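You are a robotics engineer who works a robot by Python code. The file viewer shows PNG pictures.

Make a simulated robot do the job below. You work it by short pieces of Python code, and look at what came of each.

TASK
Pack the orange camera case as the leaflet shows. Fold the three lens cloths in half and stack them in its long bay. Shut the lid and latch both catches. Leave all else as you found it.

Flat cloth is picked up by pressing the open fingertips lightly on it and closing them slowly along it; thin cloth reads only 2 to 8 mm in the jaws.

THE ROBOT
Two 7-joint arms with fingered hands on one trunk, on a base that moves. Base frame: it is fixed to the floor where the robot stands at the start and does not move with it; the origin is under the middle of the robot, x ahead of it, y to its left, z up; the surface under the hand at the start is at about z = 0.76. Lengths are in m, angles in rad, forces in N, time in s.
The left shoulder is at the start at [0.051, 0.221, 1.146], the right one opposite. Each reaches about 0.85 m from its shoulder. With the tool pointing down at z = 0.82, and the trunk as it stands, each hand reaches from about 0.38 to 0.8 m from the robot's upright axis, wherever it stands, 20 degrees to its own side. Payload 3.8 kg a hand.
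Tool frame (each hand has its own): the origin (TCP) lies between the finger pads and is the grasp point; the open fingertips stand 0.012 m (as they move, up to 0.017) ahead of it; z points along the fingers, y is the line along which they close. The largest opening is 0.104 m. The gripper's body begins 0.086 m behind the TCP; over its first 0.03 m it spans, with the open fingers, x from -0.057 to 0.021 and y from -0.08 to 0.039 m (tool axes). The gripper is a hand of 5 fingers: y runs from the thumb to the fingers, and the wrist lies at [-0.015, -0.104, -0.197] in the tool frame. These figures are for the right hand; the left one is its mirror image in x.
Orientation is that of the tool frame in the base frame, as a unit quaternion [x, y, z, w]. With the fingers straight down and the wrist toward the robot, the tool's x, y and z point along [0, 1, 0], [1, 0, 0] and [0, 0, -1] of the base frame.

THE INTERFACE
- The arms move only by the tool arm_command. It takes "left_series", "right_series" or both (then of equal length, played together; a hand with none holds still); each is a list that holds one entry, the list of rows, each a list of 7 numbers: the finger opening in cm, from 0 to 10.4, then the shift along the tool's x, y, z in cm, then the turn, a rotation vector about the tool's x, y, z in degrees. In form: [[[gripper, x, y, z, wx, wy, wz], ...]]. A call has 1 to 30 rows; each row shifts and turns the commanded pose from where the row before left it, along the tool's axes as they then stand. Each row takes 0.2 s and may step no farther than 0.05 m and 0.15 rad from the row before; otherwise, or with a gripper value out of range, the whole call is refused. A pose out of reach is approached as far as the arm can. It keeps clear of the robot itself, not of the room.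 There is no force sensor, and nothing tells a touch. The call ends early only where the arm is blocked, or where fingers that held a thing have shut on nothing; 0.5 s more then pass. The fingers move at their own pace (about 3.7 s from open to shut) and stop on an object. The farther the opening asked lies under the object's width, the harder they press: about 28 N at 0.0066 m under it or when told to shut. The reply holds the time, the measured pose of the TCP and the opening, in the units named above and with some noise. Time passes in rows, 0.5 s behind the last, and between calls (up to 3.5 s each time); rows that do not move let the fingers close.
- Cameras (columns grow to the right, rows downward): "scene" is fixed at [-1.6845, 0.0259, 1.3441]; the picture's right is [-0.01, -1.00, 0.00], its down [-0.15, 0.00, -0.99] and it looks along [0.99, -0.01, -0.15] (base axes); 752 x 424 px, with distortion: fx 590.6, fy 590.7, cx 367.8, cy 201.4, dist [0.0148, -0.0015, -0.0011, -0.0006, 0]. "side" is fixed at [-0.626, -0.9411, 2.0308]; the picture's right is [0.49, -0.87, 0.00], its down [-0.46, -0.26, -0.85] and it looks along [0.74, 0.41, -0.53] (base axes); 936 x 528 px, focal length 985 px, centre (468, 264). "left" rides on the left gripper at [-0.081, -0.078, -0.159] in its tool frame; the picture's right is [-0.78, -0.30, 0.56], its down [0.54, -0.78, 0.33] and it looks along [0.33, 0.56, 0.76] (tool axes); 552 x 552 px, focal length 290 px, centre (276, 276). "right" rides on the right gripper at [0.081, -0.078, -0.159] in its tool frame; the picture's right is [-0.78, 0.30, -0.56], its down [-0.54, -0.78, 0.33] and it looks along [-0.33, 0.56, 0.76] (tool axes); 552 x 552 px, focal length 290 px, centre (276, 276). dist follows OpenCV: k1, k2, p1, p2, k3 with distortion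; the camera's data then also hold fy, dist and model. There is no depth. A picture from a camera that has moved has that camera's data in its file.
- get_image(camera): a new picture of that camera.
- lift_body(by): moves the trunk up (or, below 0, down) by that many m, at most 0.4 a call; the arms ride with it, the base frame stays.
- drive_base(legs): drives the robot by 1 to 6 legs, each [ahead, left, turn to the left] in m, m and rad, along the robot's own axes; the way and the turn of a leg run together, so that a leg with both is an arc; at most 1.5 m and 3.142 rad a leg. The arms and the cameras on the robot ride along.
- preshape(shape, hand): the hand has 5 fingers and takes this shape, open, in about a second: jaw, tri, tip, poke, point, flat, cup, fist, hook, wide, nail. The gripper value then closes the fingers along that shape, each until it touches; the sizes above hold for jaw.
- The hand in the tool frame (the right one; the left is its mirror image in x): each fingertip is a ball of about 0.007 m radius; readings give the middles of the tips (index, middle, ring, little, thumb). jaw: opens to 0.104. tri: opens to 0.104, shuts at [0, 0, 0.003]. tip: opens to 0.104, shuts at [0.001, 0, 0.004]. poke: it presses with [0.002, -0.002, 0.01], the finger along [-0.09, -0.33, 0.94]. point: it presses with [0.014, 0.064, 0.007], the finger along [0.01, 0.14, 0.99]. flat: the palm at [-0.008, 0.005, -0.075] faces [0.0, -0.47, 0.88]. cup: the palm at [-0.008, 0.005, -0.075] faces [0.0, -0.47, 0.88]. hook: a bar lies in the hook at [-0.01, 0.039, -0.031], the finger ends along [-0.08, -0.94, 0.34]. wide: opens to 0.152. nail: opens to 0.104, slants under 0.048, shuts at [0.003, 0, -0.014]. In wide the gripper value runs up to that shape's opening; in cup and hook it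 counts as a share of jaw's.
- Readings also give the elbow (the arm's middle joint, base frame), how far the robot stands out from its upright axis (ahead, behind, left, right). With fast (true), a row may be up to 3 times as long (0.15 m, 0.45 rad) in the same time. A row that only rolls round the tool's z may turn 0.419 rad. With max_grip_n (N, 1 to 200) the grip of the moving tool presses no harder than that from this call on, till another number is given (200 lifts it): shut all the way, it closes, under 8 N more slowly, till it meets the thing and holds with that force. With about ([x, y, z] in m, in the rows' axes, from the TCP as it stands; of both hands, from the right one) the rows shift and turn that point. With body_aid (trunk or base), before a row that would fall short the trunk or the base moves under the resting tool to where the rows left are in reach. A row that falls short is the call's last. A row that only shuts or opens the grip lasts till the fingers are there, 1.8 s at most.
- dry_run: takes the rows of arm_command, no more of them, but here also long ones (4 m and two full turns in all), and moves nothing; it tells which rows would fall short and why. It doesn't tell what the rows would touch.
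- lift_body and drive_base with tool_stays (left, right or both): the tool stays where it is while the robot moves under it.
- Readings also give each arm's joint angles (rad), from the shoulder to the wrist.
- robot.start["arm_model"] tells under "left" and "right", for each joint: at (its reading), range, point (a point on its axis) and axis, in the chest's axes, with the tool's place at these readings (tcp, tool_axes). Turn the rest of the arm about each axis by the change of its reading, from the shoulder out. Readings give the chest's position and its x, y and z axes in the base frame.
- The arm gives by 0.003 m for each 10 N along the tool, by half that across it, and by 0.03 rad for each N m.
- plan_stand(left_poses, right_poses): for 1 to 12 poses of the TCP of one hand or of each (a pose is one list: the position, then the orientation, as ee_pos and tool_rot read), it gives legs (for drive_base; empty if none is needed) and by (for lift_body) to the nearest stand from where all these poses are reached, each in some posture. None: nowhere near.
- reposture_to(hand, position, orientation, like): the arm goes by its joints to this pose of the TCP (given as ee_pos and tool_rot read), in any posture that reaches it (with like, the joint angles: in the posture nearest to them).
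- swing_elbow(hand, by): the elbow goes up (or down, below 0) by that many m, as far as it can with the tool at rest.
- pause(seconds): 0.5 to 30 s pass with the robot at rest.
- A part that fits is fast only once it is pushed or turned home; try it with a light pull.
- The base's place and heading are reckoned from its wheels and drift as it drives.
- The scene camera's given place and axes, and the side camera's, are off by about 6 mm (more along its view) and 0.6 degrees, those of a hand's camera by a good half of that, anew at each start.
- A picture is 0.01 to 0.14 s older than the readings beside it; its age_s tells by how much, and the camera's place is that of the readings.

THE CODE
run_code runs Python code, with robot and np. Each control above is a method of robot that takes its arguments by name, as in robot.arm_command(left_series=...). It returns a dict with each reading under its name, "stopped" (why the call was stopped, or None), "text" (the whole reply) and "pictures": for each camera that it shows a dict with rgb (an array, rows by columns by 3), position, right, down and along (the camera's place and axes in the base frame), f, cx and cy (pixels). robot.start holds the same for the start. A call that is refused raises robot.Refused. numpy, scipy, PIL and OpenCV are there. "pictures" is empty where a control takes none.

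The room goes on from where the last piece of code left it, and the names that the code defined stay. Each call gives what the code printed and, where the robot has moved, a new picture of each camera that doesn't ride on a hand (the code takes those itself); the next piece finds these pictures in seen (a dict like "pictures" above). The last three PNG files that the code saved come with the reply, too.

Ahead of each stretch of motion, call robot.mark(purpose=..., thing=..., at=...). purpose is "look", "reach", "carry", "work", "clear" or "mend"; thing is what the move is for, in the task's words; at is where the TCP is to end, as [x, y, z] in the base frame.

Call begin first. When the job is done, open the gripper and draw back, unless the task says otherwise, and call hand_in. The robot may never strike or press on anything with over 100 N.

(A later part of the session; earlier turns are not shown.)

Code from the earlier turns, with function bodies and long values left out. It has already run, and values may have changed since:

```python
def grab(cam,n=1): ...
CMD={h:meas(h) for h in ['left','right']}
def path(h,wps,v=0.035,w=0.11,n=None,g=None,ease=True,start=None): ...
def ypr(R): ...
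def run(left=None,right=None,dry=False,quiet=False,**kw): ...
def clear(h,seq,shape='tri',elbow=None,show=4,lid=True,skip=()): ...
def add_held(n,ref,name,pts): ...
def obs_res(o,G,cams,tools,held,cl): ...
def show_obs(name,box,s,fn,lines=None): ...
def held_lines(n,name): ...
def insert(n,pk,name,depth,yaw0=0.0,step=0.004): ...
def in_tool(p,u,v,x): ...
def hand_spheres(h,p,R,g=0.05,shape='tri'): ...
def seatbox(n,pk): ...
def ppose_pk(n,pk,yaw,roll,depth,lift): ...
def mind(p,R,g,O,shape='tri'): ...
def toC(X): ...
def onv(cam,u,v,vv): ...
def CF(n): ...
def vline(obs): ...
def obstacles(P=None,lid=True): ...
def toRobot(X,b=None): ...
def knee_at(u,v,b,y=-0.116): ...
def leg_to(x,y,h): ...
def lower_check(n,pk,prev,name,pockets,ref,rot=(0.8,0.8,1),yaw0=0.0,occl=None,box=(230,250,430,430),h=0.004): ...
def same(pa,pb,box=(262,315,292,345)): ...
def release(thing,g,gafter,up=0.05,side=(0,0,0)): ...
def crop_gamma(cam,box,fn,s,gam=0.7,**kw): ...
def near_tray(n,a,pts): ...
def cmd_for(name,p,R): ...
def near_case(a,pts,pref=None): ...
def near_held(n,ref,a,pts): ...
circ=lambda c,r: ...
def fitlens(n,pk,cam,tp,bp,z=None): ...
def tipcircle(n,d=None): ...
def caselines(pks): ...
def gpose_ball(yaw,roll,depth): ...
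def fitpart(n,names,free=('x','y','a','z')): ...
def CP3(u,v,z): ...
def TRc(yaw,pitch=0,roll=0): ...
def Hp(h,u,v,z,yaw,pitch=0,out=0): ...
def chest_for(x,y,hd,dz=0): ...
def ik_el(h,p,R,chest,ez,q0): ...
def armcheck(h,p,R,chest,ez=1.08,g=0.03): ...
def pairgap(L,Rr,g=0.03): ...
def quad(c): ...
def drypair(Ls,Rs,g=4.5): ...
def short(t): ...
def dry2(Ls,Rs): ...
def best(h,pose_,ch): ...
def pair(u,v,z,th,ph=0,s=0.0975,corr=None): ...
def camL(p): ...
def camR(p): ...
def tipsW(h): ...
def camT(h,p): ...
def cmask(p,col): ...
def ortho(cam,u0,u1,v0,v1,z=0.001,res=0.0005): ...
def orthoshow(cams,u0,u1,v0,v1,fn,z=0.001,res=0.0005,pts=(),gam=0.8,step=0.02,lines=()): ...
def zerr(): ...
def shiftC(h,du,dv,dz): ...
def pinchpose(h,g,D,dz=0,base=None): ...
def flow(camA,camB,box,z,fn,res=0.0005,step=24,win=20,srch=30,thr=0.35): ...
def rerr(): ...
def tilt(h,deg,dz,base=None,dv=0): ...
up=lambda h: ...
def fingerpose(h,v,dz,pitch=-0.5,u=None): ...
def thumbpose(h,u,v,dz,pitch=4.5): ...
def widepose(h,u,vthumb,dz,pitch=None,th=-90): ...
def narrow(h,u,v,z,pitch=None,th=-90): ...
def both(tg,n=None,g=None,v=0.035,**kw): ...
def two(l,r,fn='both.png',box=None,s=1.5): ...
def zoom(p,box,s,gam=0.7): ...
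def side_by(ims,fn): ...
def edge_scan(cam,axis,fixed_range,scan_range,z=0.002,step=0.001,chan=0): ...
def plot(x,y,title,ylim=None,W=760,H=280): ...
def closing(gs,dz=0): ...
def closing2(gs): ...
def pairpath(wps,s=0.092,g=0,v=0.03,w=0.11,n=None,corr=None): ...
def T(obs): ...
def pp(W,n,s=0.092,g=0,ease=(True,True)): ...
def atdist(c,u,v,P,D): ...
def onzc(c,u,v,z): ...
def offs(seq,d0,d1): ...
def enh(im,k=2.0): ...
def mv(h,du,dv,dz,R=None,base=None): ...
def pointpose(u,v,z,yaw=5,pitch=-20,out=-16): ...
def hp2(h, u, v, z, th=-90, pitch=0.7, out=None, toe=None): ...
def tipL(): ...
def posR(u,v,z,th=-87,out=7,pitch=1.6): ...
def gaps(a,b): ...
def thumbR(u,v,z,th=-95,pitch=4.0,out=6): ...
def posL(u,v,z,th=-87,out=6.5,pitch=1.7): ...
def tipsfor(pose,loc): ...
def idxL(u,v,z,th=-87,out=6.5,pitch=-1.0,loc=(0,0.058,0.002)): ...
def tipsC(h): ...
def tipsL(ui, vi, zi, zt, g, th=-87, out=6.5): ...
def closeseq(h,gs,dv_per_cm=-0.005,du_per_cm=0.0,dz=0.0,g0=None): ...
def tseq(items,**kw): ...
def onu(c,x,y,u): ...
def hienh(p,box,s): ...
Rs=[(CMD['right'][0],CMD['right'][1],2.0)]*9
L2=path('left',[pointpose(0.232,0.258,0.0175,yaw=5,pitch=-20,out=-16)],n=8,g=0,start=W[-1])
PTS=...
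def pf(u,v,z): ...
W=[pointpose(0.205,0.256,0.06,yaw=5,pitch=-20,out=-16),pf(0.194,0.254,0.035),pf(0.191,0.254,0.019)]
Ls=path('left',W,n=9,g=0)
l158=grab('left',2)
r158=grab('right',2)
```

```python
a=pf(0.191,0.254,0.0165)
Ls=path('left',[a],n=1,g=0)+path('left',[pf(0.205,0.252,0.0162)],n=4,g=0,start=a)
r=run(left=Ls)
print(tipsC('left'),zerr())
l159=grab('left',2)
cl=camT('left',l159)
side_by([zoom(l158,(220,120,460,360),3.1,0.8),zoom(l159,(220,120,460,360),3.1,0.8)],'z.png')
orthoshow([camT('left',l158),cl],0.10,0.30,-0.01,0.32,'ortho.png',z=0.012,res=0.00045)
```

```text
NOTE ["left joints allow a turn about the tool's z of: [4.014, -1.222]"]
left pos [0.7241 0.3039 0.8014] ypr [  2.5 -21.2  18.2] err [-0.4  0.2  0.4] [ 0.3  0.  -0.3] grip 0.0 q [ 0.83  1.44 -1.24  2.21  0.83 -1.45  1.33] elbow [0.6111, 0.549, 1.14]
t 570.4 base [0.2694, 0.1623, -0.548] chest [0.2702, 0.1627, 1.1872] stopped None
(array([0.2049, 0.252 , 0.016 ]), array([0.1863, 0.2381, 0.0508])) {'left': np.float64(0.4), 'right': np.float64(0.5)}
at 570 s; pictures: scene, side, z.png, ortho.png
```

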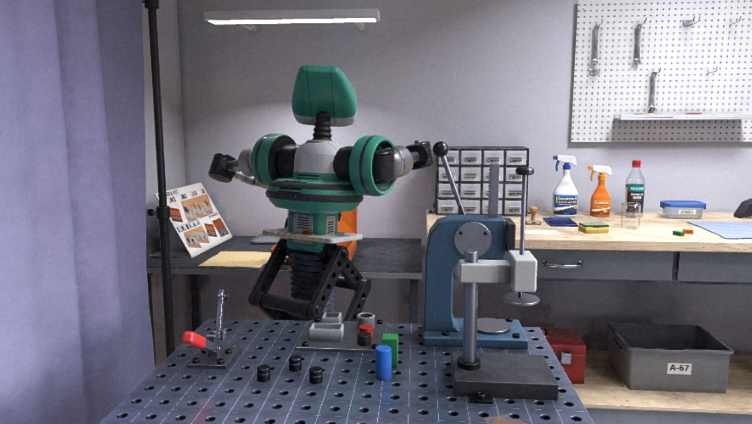

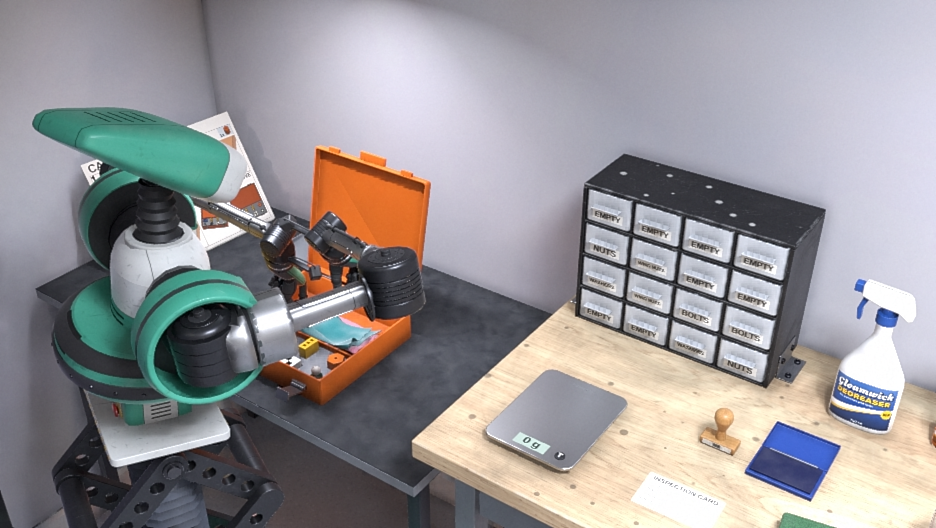

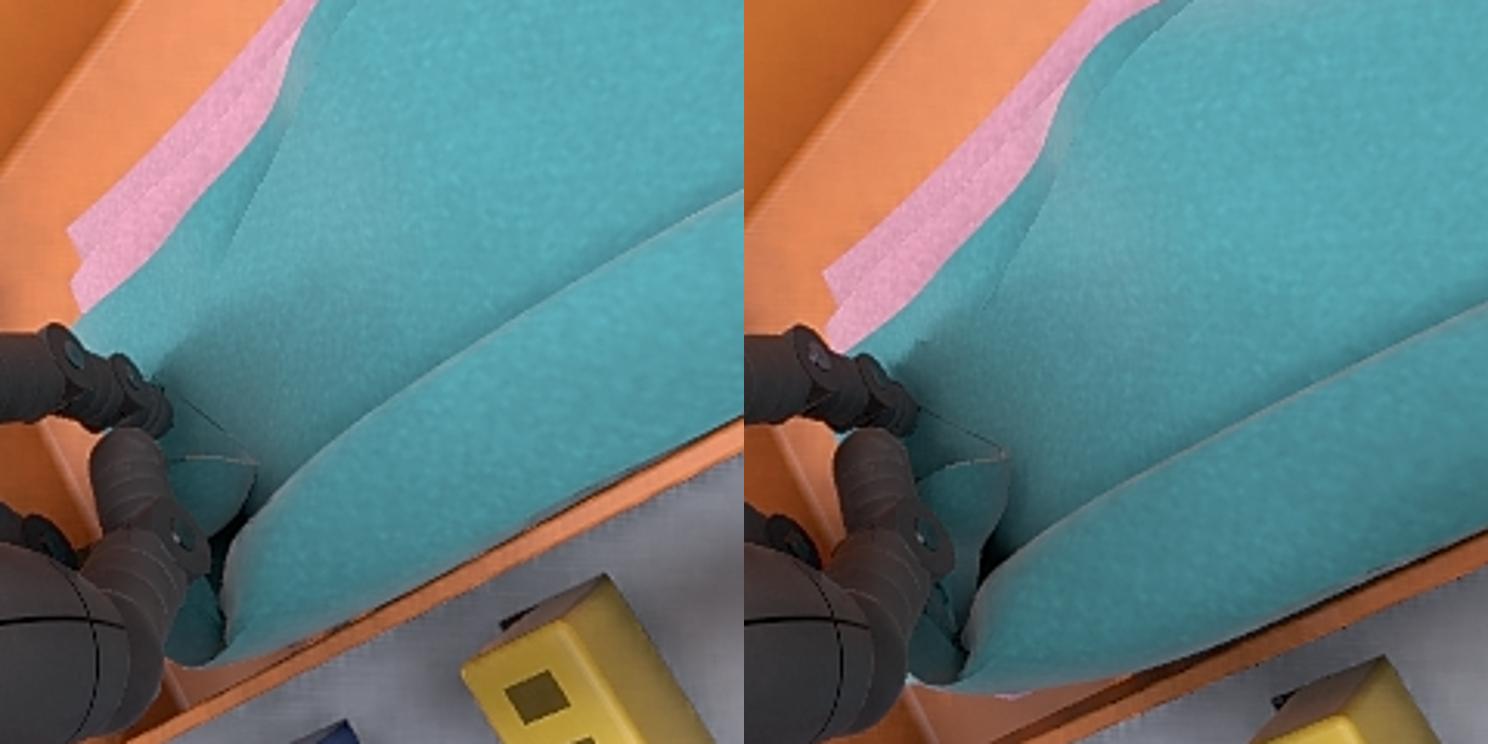

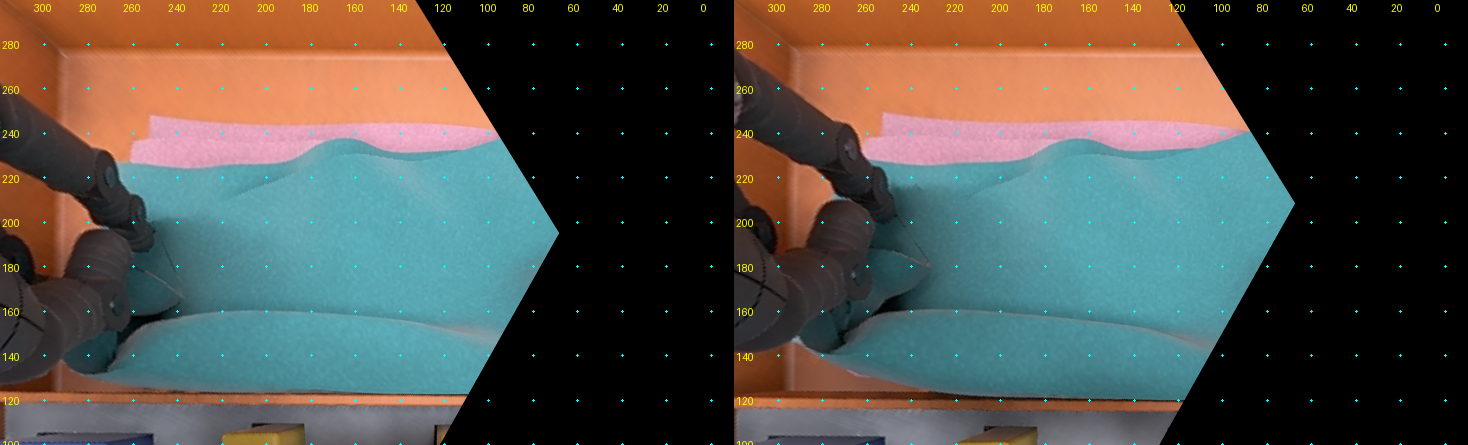

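```python
a=pf(0.226,0.254,0.0162)
Ls=path('left',[a],n=5,g=0)
r=run(left=Ls,quiet=True)
print(tipsC('left'),zerr())
l160=grab('left',1)
Ls=path('left',[pf(0.226,0.252,0.03),pf(0.226,0.243,0.065)],n=4,g=0)
r=run(left=Ls)
l161=grab('left',3); r161=grab('right',2)
side_by([zoom(l160,(220,120,460,360),3.1,0.8),zoom(l161,(240,170,480,410),3.1,0.8)],'z.png')
orthoshow([camT('left',l161),camT('right',r161)],0.10,0.30,-0.01,0.32,'ortho.png',z=0.012,res=0.00045)
```

```text
NOTE ["left joints allow a turn about the tool's z of: [3.84, -1.92]"]
(array([0.2261, 0.2538, 0.0155]), array([0.2076, 0.2399, 0.0503])) {'left': np.float64(-0.2), 'right': np.float64(0.4)}
NOTE ["left joints allow a turn about the tool's z of: [4.014, -1.047]"]
left pos [0.7441 0.2921 0.8494] ypr [  2.3 -21.2  18.1] err [-0.3 -0.5 -0.4] [ 0.2 -0.  -0.1] grip 0.0959 q [ 0.9   1.44 -1.15  2.21  0.95 -1.55  1.26] elbow [0.615, 0.547, 1.1459]
t 573.1 base [0.2694, 0.1623, -0.548] chest [0.2703, 0.1626, 1.1872] stopped None
at 573 s; pictures: scene, side, z.png, ortho.png
```

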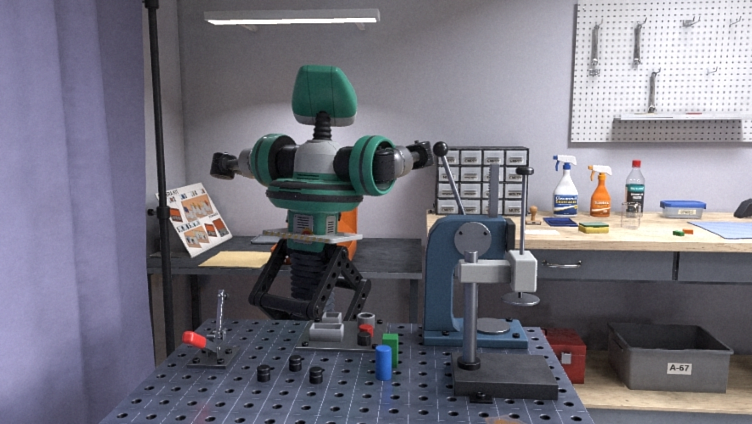

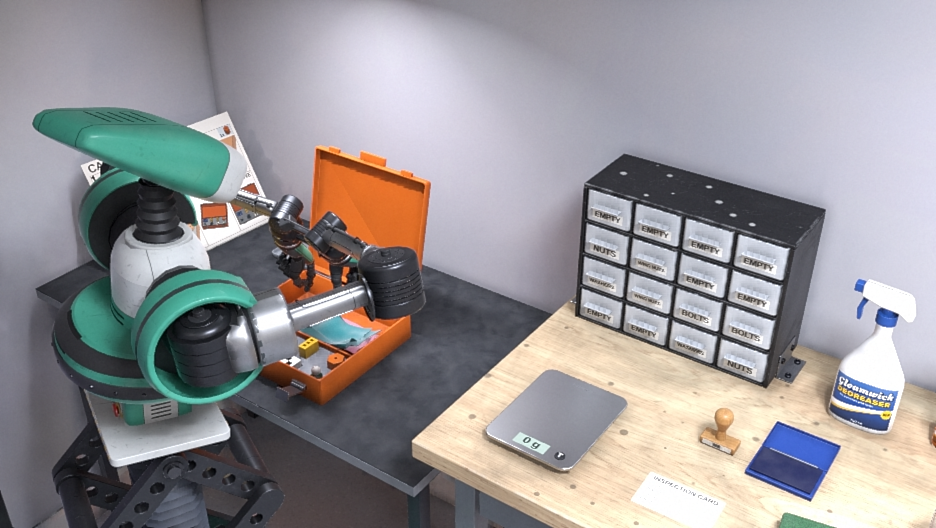

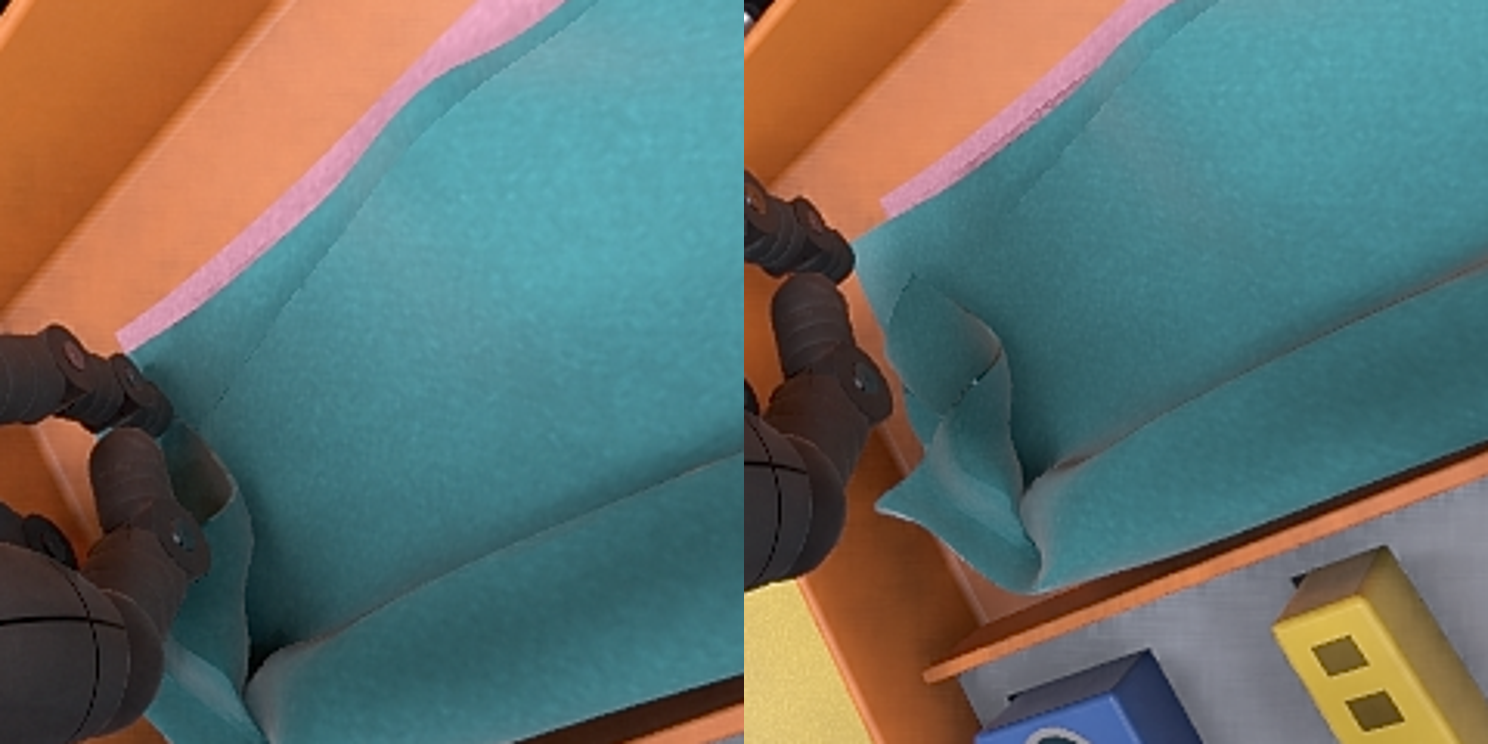

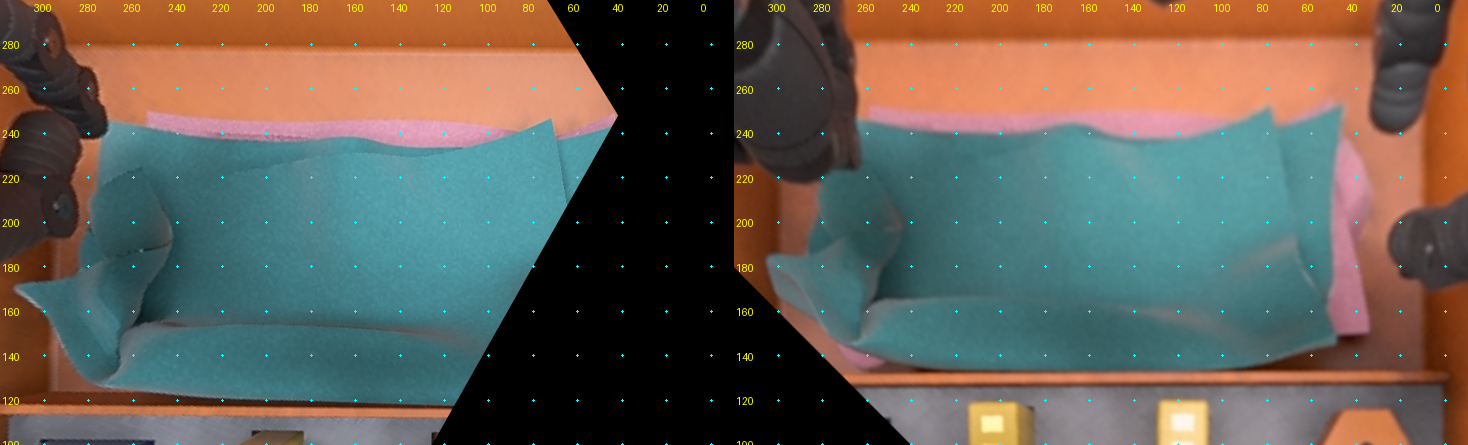

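```python
def pg(u,v,z): return pointpose(u,v,z,yaw=-5,pitch=-20,out=-6)
WL=[pointpose(0.226,0.18,0.085,yaw=2,pitch=-20,out=-12),pg(0.225,0.115,0.05),pg(0.225,0.108,0.0175)]
Ls=path('left',WL,n=11,g=0)
pr=hp2('right',0.10,-0.085,0.17,th=12,pitch=0,out=8)
Rs=path('right',[pr],n=7,g=2.0); Rs=Rs+[Rs[-1]]*4
print(np.round(ypr(pr[1]),1),np.round(ypr(CMD['right'][1]),1))
print(gaps(Ls,Rs)); clear('right',Rs,shape='tip'); clear('left',Ls,shape='point')
L2=path('left',[pg(0.228,0.076,0.016)],n=6,g=0,start=WL[-1]); R2=[Rs[-1]]*6
print(gaps(L2,R2)); clear('left',L2,shape='point')
p,R=pg(0.228,0.076,0.016)
print({k:np.round(toC(p+R@np.array(x)),3).tolist() for k,x in PTS.items()})
print(dry2(Ls+L2,Rs+R2))
```

```text
[14.1  0.   8. ] [ 2.1 -3.   5.9]
[0.013, 0.027, 0.043, 0.06, 0.072, 0.078, 0.075, 0.069, 0.064, 0.059, 0.058]
clear: [('wR', np.float64(0.095), 'finger', 2), ('hex', np.float64(0.115), 'thumb', 1), ('div', np.float64(0.117), 'thumb', 0), ('bat2', np.float64(0.124), 'thumb', 0)]
clear: [('div', np.float64(0.032), 'thumb', 10), ('bat2', np.float64(0.042), 'thumb', 10), ('wL', np.float64(0.048), 'finger', 0), ('wB', np.float64(0.06), 'knuckle', 10)]
[0.054, 0.047, 0.04, 0.034, 0.028, 0.026]
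clear: [('div', np.float64(0.032), 'thumb', 0), ('bat2', np.float64(0.042), 'thumb', 0), ('wB', np.float64(0.057), 'knuckle', 5), ('hex', np.float64(0.058), 'thumb', 5)]
{'littlePIP': [0.199, 0.136, 0.069], 'ringPIP': [0.2, 0.12, 0.058], 'midPIP': [0.199, 0.102, 0.054], 'thumbtip': [0.209, 0.07, 0.051], 'thumbIP': [0.179, 0.073, 0.065], 'thumbMCP': [0.16, 0.078, 0.099], 'edge': [0.219, 0.133, 0.102]}
every row is in reach
at 573 s; pictures: scene, side
```

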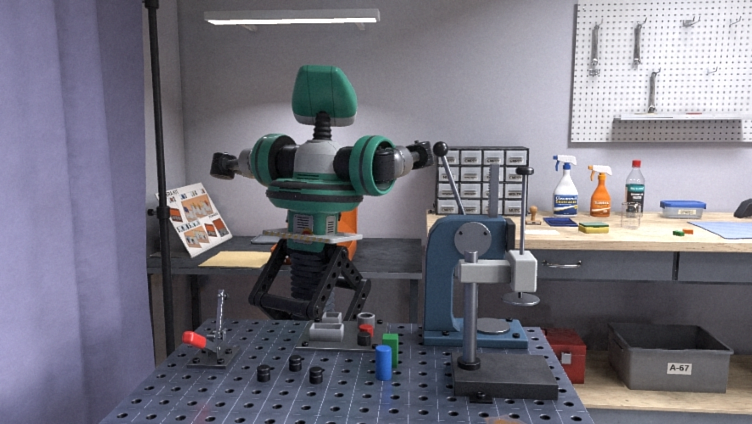

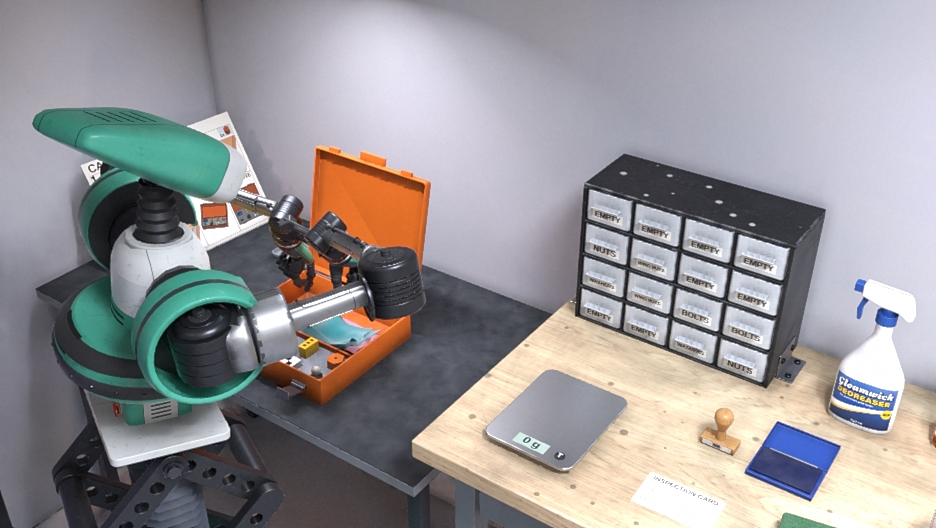

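```python
robot.mark(purpose='work',thing='teal lens cloth',at=[float(x) for x in pg(0.228,0.076,0.016)[0]])
r=run(left=Ls,right=Rs)
print(tipsC('left'),zerr())
l162=grab('left',2); r162=grab('right',2)
two(l162,r162,'both.png')
```

```text
NOTE ["left joints allow a turn about the tool's z of: [3.84, -1.92]", "right joints allow a turn about the tool's z of: [2.443, -3.316]"]
left pos [0.7331 0.1716 0.7982] ypr [-10.4 -20.1   6.2] err [ 0.9 -0.3 -0.4] [ 0.1  0.1 -0.4] grip 0.0959 q [ 0.96  1.14 -1.3   2.09  0.82 -1.4   1.31] elbow [0.6501, 0.4879, 1.0929]
right pos [ 0.6417 -0.0315  0.9281] ypr [13.7  0.1  8. ] err [-0.8  0.1 -0.2] [-0.2 -0.   0.3] grip 0.0177 q [ 1.82  0.68 -1.91  2.07  1.17 -0.72  0.86] elbow [0.3151, -0.311, 1.2091]
t 575.6 base [0.2694, 0.1623, -0.548] chest [0.2704, 0.1626, 1.1869] stopped None
(array([0.2258, 0.1081, 0.0169]), array([0.2054, 0.1036, 0.0527])) {'left': np.float64(-0.4), 'right': np.float64(-0.2)}
at 576 s; pictures: scene, side, both.png
```

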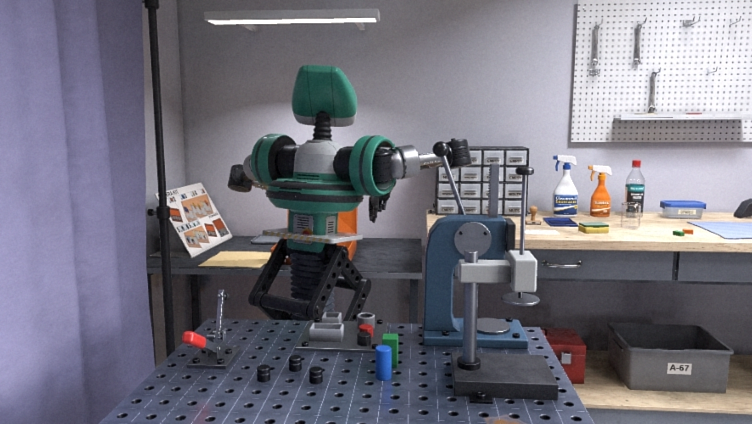

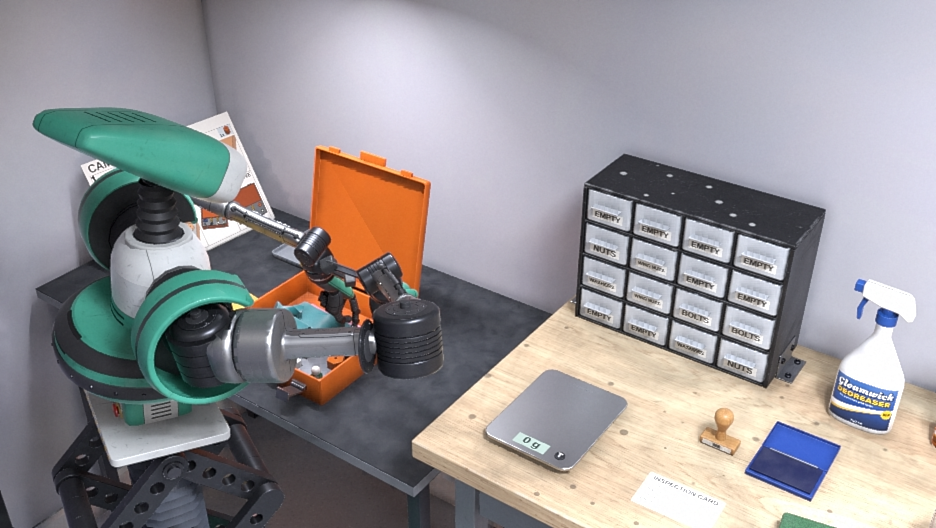

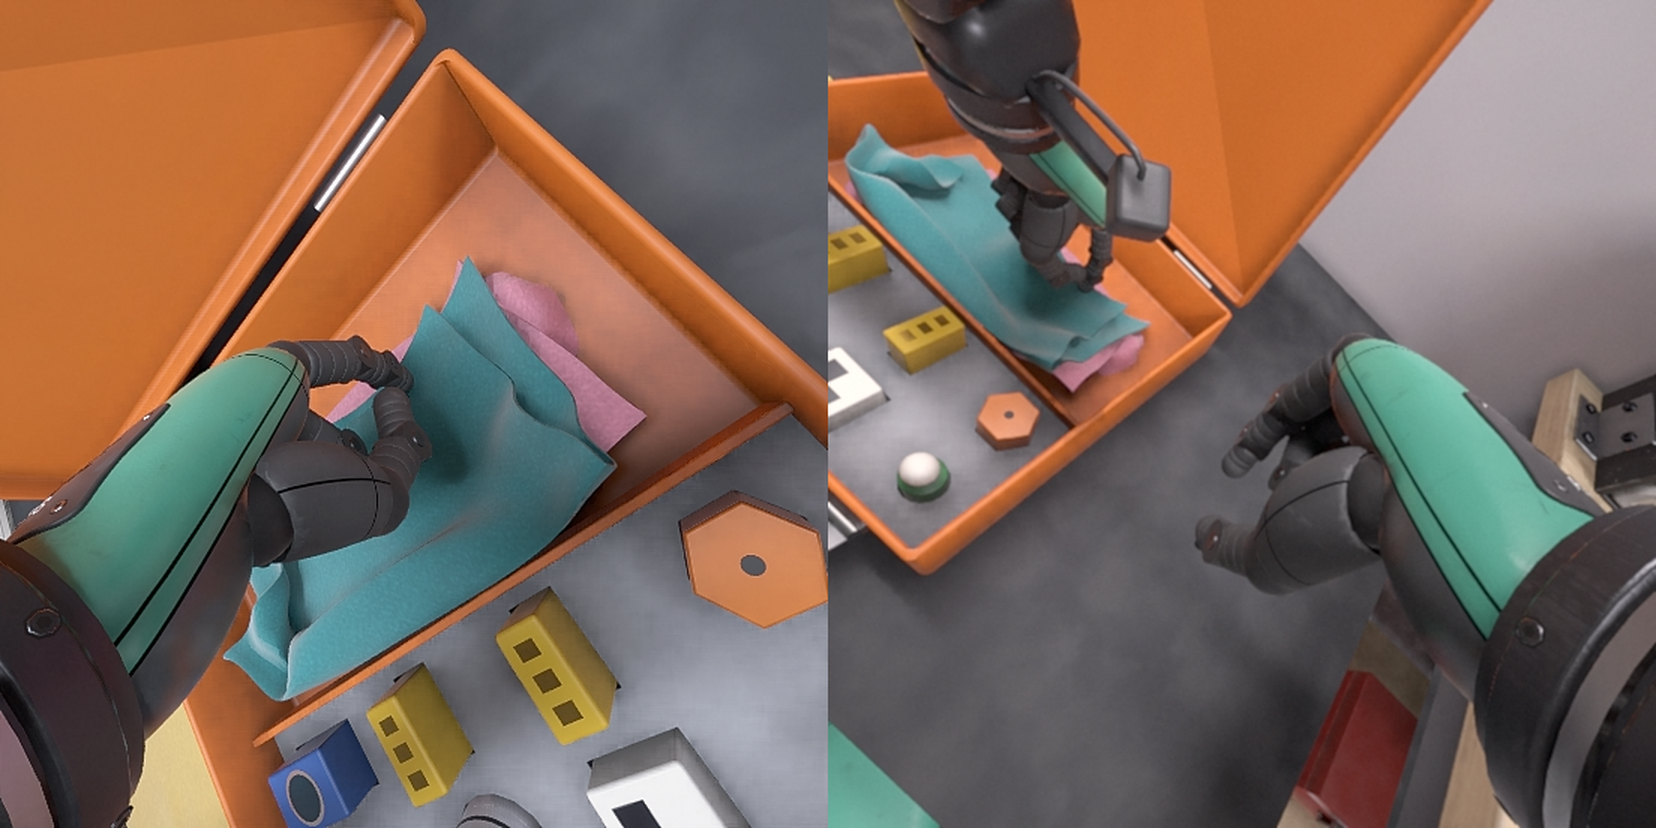

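```python
a=pg(0.221,0.107,0.0158)
Ls=path('left',[a],n=2,g=0)+path('left',[pg(0.222,0.090,0.0158)],n=4,g=0,start=a)
r=run(left=Ls)
print(tipsC('left'),zerr())
l163=grab('left',2); r163=grab('right',2)
orthoshow([camT('left',l162),camT('left',l163)],0.10,0.30,-0.01,0.32,'ortho.png',z=0.012,res=0.00045)
side_by([zoom(r162,(0,60,240,300),3.1,0.8),zoom(r163,(0,60,240,300),3.1,0.8)],'z.png')
```

```text
NOTE ["left joints allow a turn about the tool's z of: [3.84, -1.92]"]
left pos [0.7281 0.154  0.797 ] ypr [-10.3 -20.    6.2] err [ 0.7 -0.3  0.1] [ 0.  -0.  -0.6] grip 0.0 q [ 0.96  1.08 -1.3   2.07  0.8  -1.44  1.34] elbow [0.6561, 0.4729, 1.083]
t 577.3 base [0.2694, 0.1624, -0.548] chest [0.2702, 0.1626, 1.1869] stopped None
(array([0.222 , 0.0911, 0.0148]), array([0.2023, 0.0857, 0.0516])) {'left': np.float64(0.1), 'right': np.float64(-0.2)}
at 578 s; pictures: scene, side, ortho.png, z.png
```

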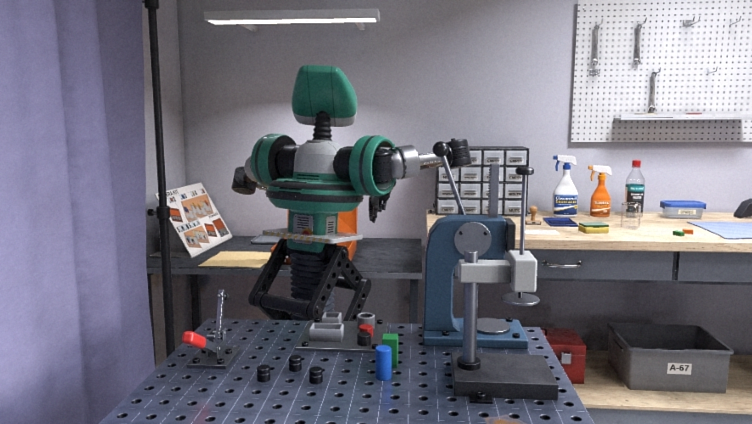

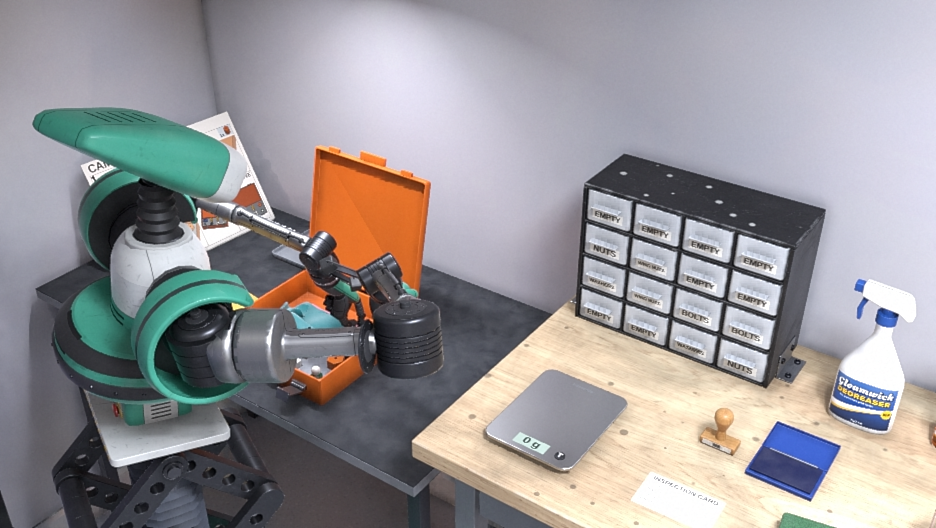

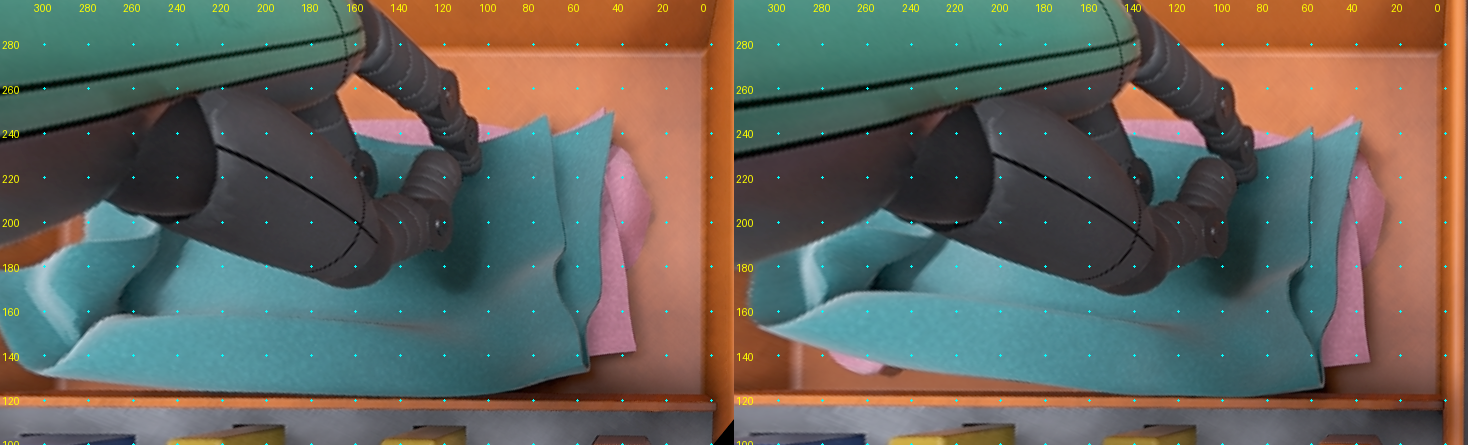

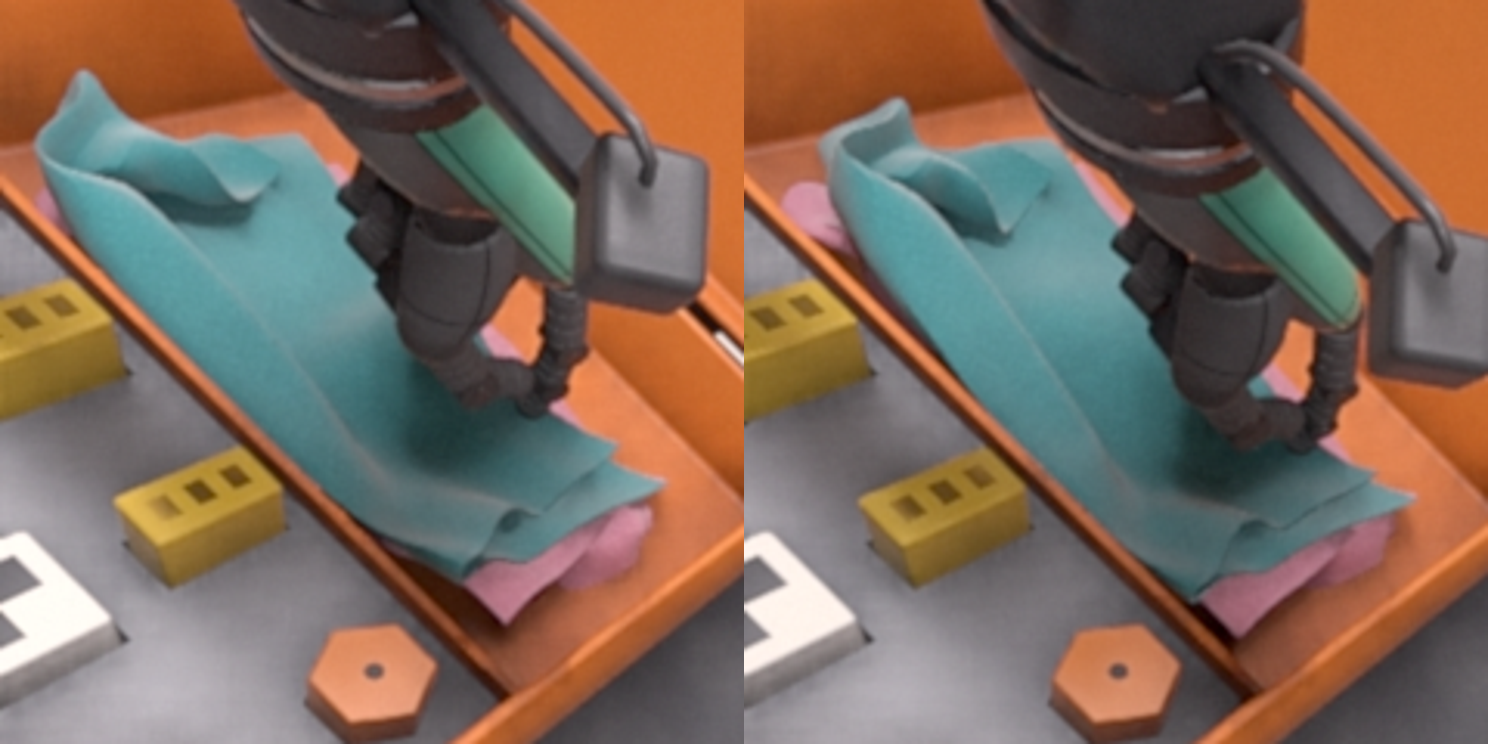

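```python
W=[pg(0.222,0.091,0.035),pointpose(0.215,0.15,0.07,yaw=2,pitch=-21,out=-14),pointpose(0.205,0.205,0.06,yaw=8,pitch=-22,out=-22)]
Ls=path('left',W,n=9,g=0)
print(run(left=Ls,dry=True))
r=run(left=Ls)
l164=grab('left',3); r164=grab('right',3)
side_by([zoom(l164,(240,170,480,410),3.1,0.8),zoom(r164,(0,60,240,300),3.1,0.8)],'z.png')
orthoshow([camT('left',l164),camT('right',r164)],0.10,0.30,-0.01,0.32,'ortho.png',z=0.012,res=0.00045)
```

```text
DRY 9 rows: every row is in reach
True
NOTE ["left joints allow a turn about the tool's z of: [4.014, -1.92]"]
left pos [0.7203 0.257  0.8468] ypr [  2.6 -21.9  22.1] err [-0.2  0.3  0.2] [ 0.1 -0.1 -0.4] grip 0.0959 q [ 0.99  1.27 -1.25  2.21  0.92 -1.72  1.33] elbow [0.6389, 0.5141, 1.1201]
t 580.4 base [0.2694, 0.1623, -0.548] chest [0.2704, 0.1626, 1.1869] stopped None
at 580 s; pictures: scene, side, z.png, ortho.png
```

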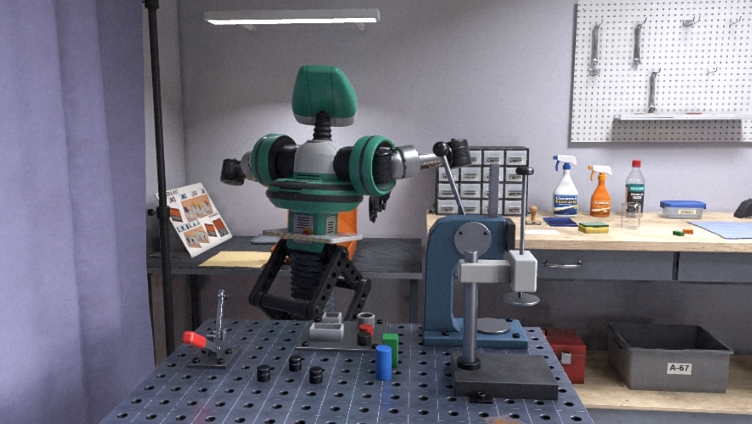

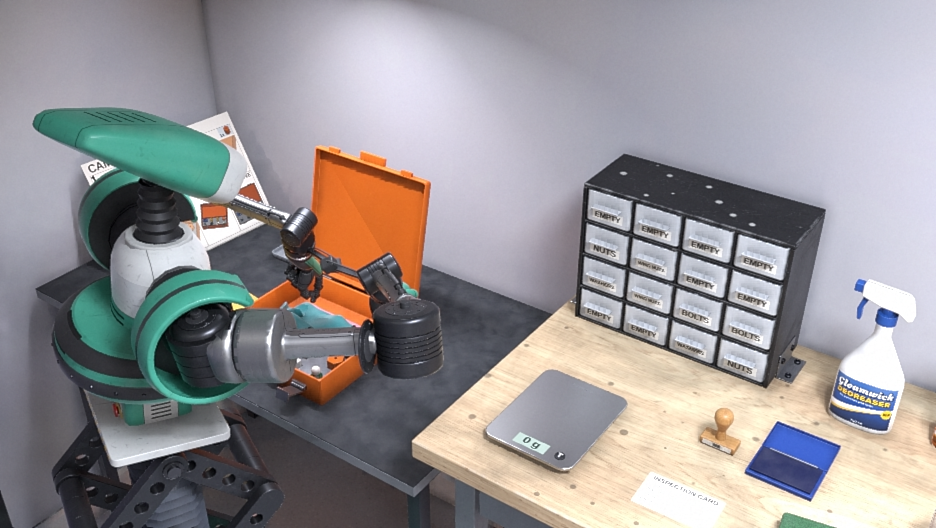

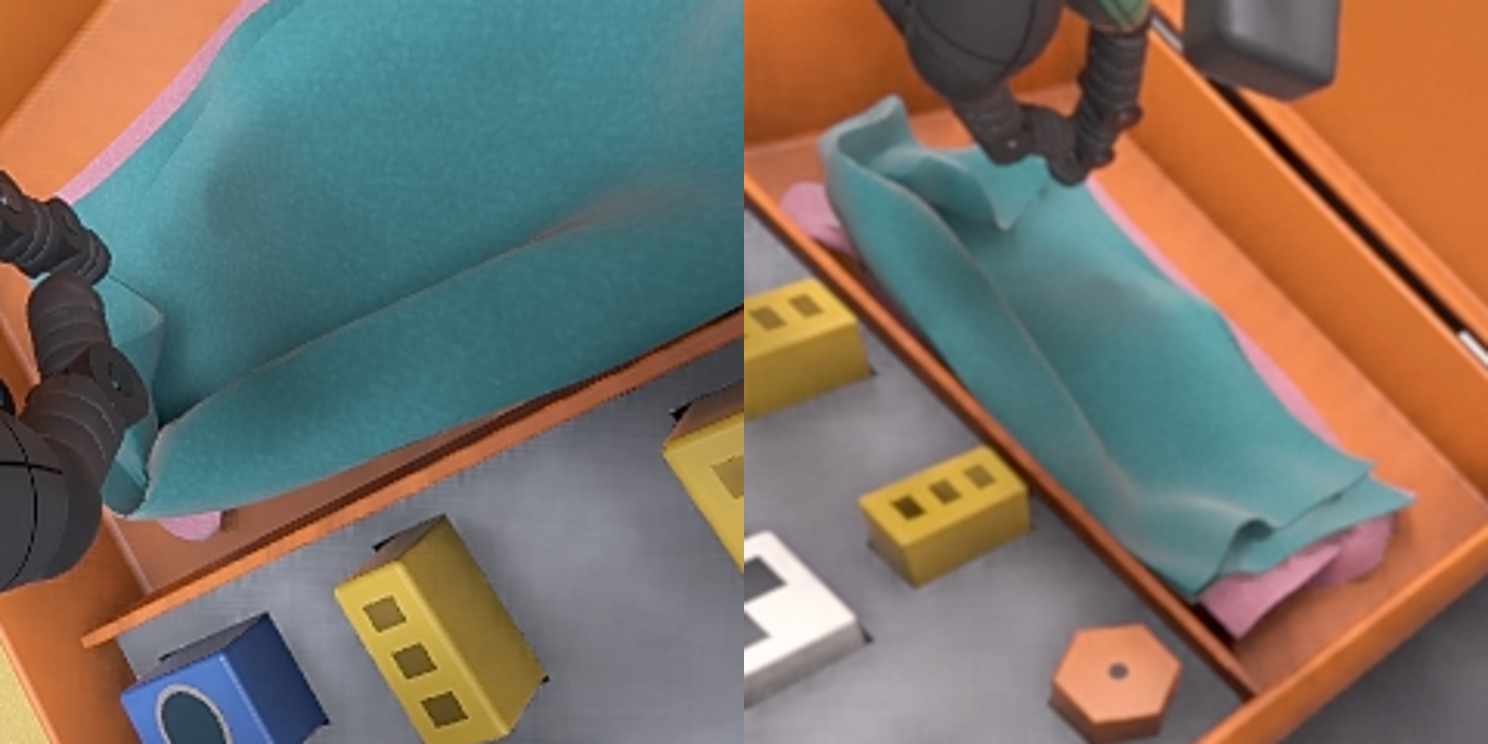

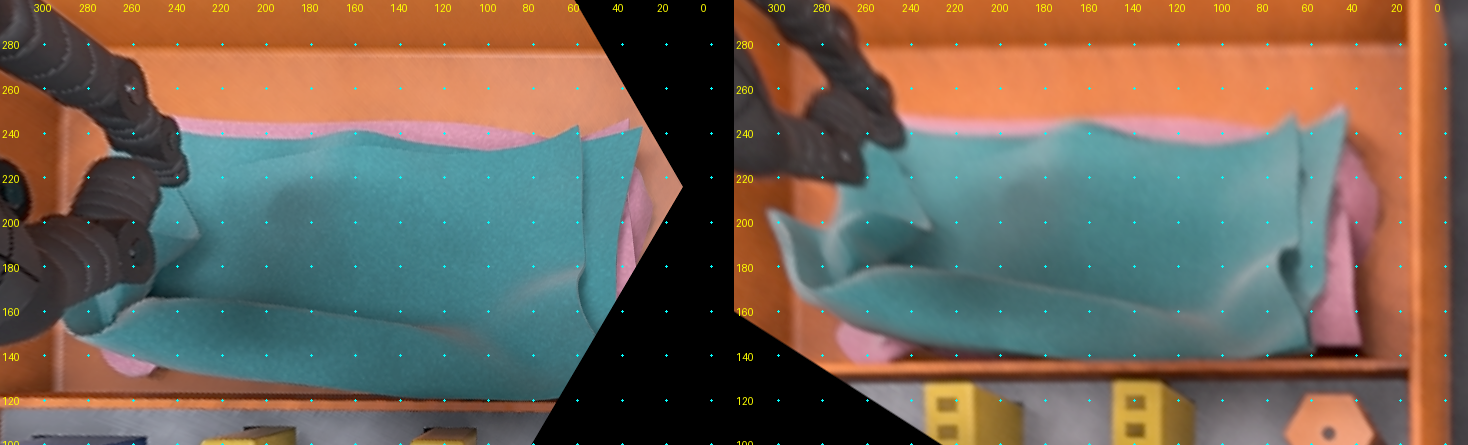

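```python
for (yaw,pit,out) in [(10,-22,-26),(15,-20,-26),(20,-20,-24)]:
    p,R=pointpose(0.198,0.270,0.02,yaw=yaw,pitch=pit,out=out)
    print((yaw,pit,out),{k:np.round(toC(p+R@np.array(x)),3).tolist() for k,x in PTS.items()})
def ph(u,v,z): return pointpose(u,v,z,yaw=16,pitch=-20,out=-25)
W=[pointpose(0.2,0.209,0.035,yaw=13,pitch=-21,out=-24),ph(0.198,0.214,0.0195),ph(0.198,0.235,0.0185),ph(0.2,0.268,0.019)]
Ls=path('left',W,n=13,g=0)
print(gaps(Ls,[(CMD['right'][0],CMD['right'][1],2.0)]*13))
print(run(left=Ls,dry=True))
```

```text
(10, -22, -26) {'littlePIP': [0.165, 0.305, 0.09], 'ringPIP': [0.168, 0.294, 0.075], 'midPIP': [0.168, 0.278, 0.065], 'thumbtip': [0.182, 0.25, 0.052], 'thumbIP': [0.153, 0.245, 0.067], 'thumbMCP': [0.136, 0.236, 0.101], 'edge': [0.188, 0.295, 0.12]}
(15, -20, -26) {'littlePIP': [0.16, 0.302, 0.089], 'ringPIP': [0.164, 0.291, 0.074], 'midPIP': [0.166, 0.275, 0.064], 'thumbtip': [0.183, 0.249, 0.051], 'thumbIP': [0.154, 0.241, 0.065], 'thumbMCP': [0.137, 0.23, 0.099], 'edge': [0.183, 0.293, 0.12]}
(20, -20, -24) {'littlePIP': [0.156, 0.3, 0.088], 'ringPIP': [0.161, 0.289, 0.073], 'midPIP': [0.165, 0.274, 0.063], 'thumbtip': [0.185, 0.248, 0.051], 'thumbIP': [0.157, 0.238, 0.066], 'thumbMCP': [0.14, 0.227, 0.1], 'edge': [0.179, 0.295, 0.119]}
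[0.094, 0.09, 0.087, 0.085, 0.085, 0.086, 0.094, 0.105, 0.113, 0.121, 0.129, 0.136, 0.139]
DRY 13 rows: every row is in reach
True
at 580 s; pictures: scene, side
```

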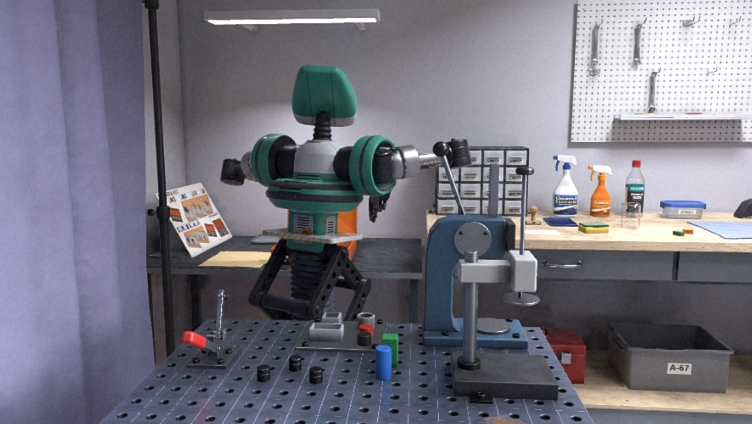

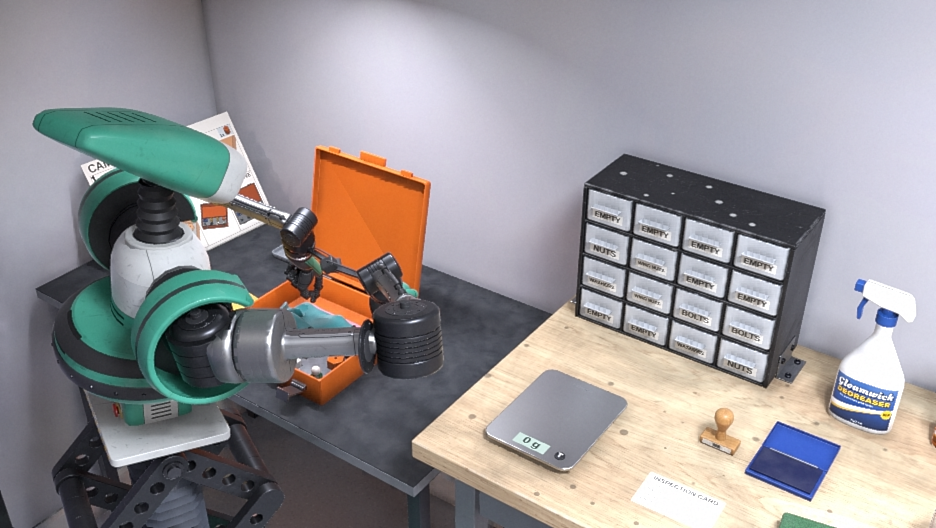

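```python
robot.mark(purpose='work',thing='teal lens cloth',at=[float(x) for x in ph(0.2,0.265,0.019)[0]])
W=[pointpose(0.2,0.209,0.035,yaw=13,pitch=-21,out=-24),ph(0.198,0.214,0.0195),ph(0.198,0.235,0.0185),ph(0.2,0.265,0.019)]
Ls=path('left',W,n=13,g=0)
r=run(left=Ls)
print(tipsC('left'),zerr(),rerr())
l165=grab('left',2); r165=grab('right',2)
side_by([zoom(l165,(220,130,460,370),3.1,0.8),zoom(r165,(0,40,160,200),4.65,0.8)],'z.png')
```

```text
NOTE ["left joints allow a turn about the tool's z of: [4.014, -1.745]"]
left pos [0.7199 0.3083 0.8041] ypr [ 10.1 -19.9  24.7] err [-0.2 -0.2 -0.1] [-0.1 -0.3 -0.1] grip 0.0959 q [ 0.88  1.36 -1.29  2.18  0.83 -1.63  1.42] elbow [0.622, 0.5349, 1.125]
t 583.4 base [0.2694, 0.1623, -0.548] chest [0.2704, 0.1626, 1.1869] stopped None
(array([0.1994, 0.2646, 0.0195]), array([0.1833, 0.2451, 0.0516])) {'left': np.float64(-0.1), 'right': np.float64(-0.3)} {'left': [-0.09, -0.28, -0.06], 'right': [-0.2, -0.02, 0.34]}
at 583 s; pictures: scene, side, z.png
```

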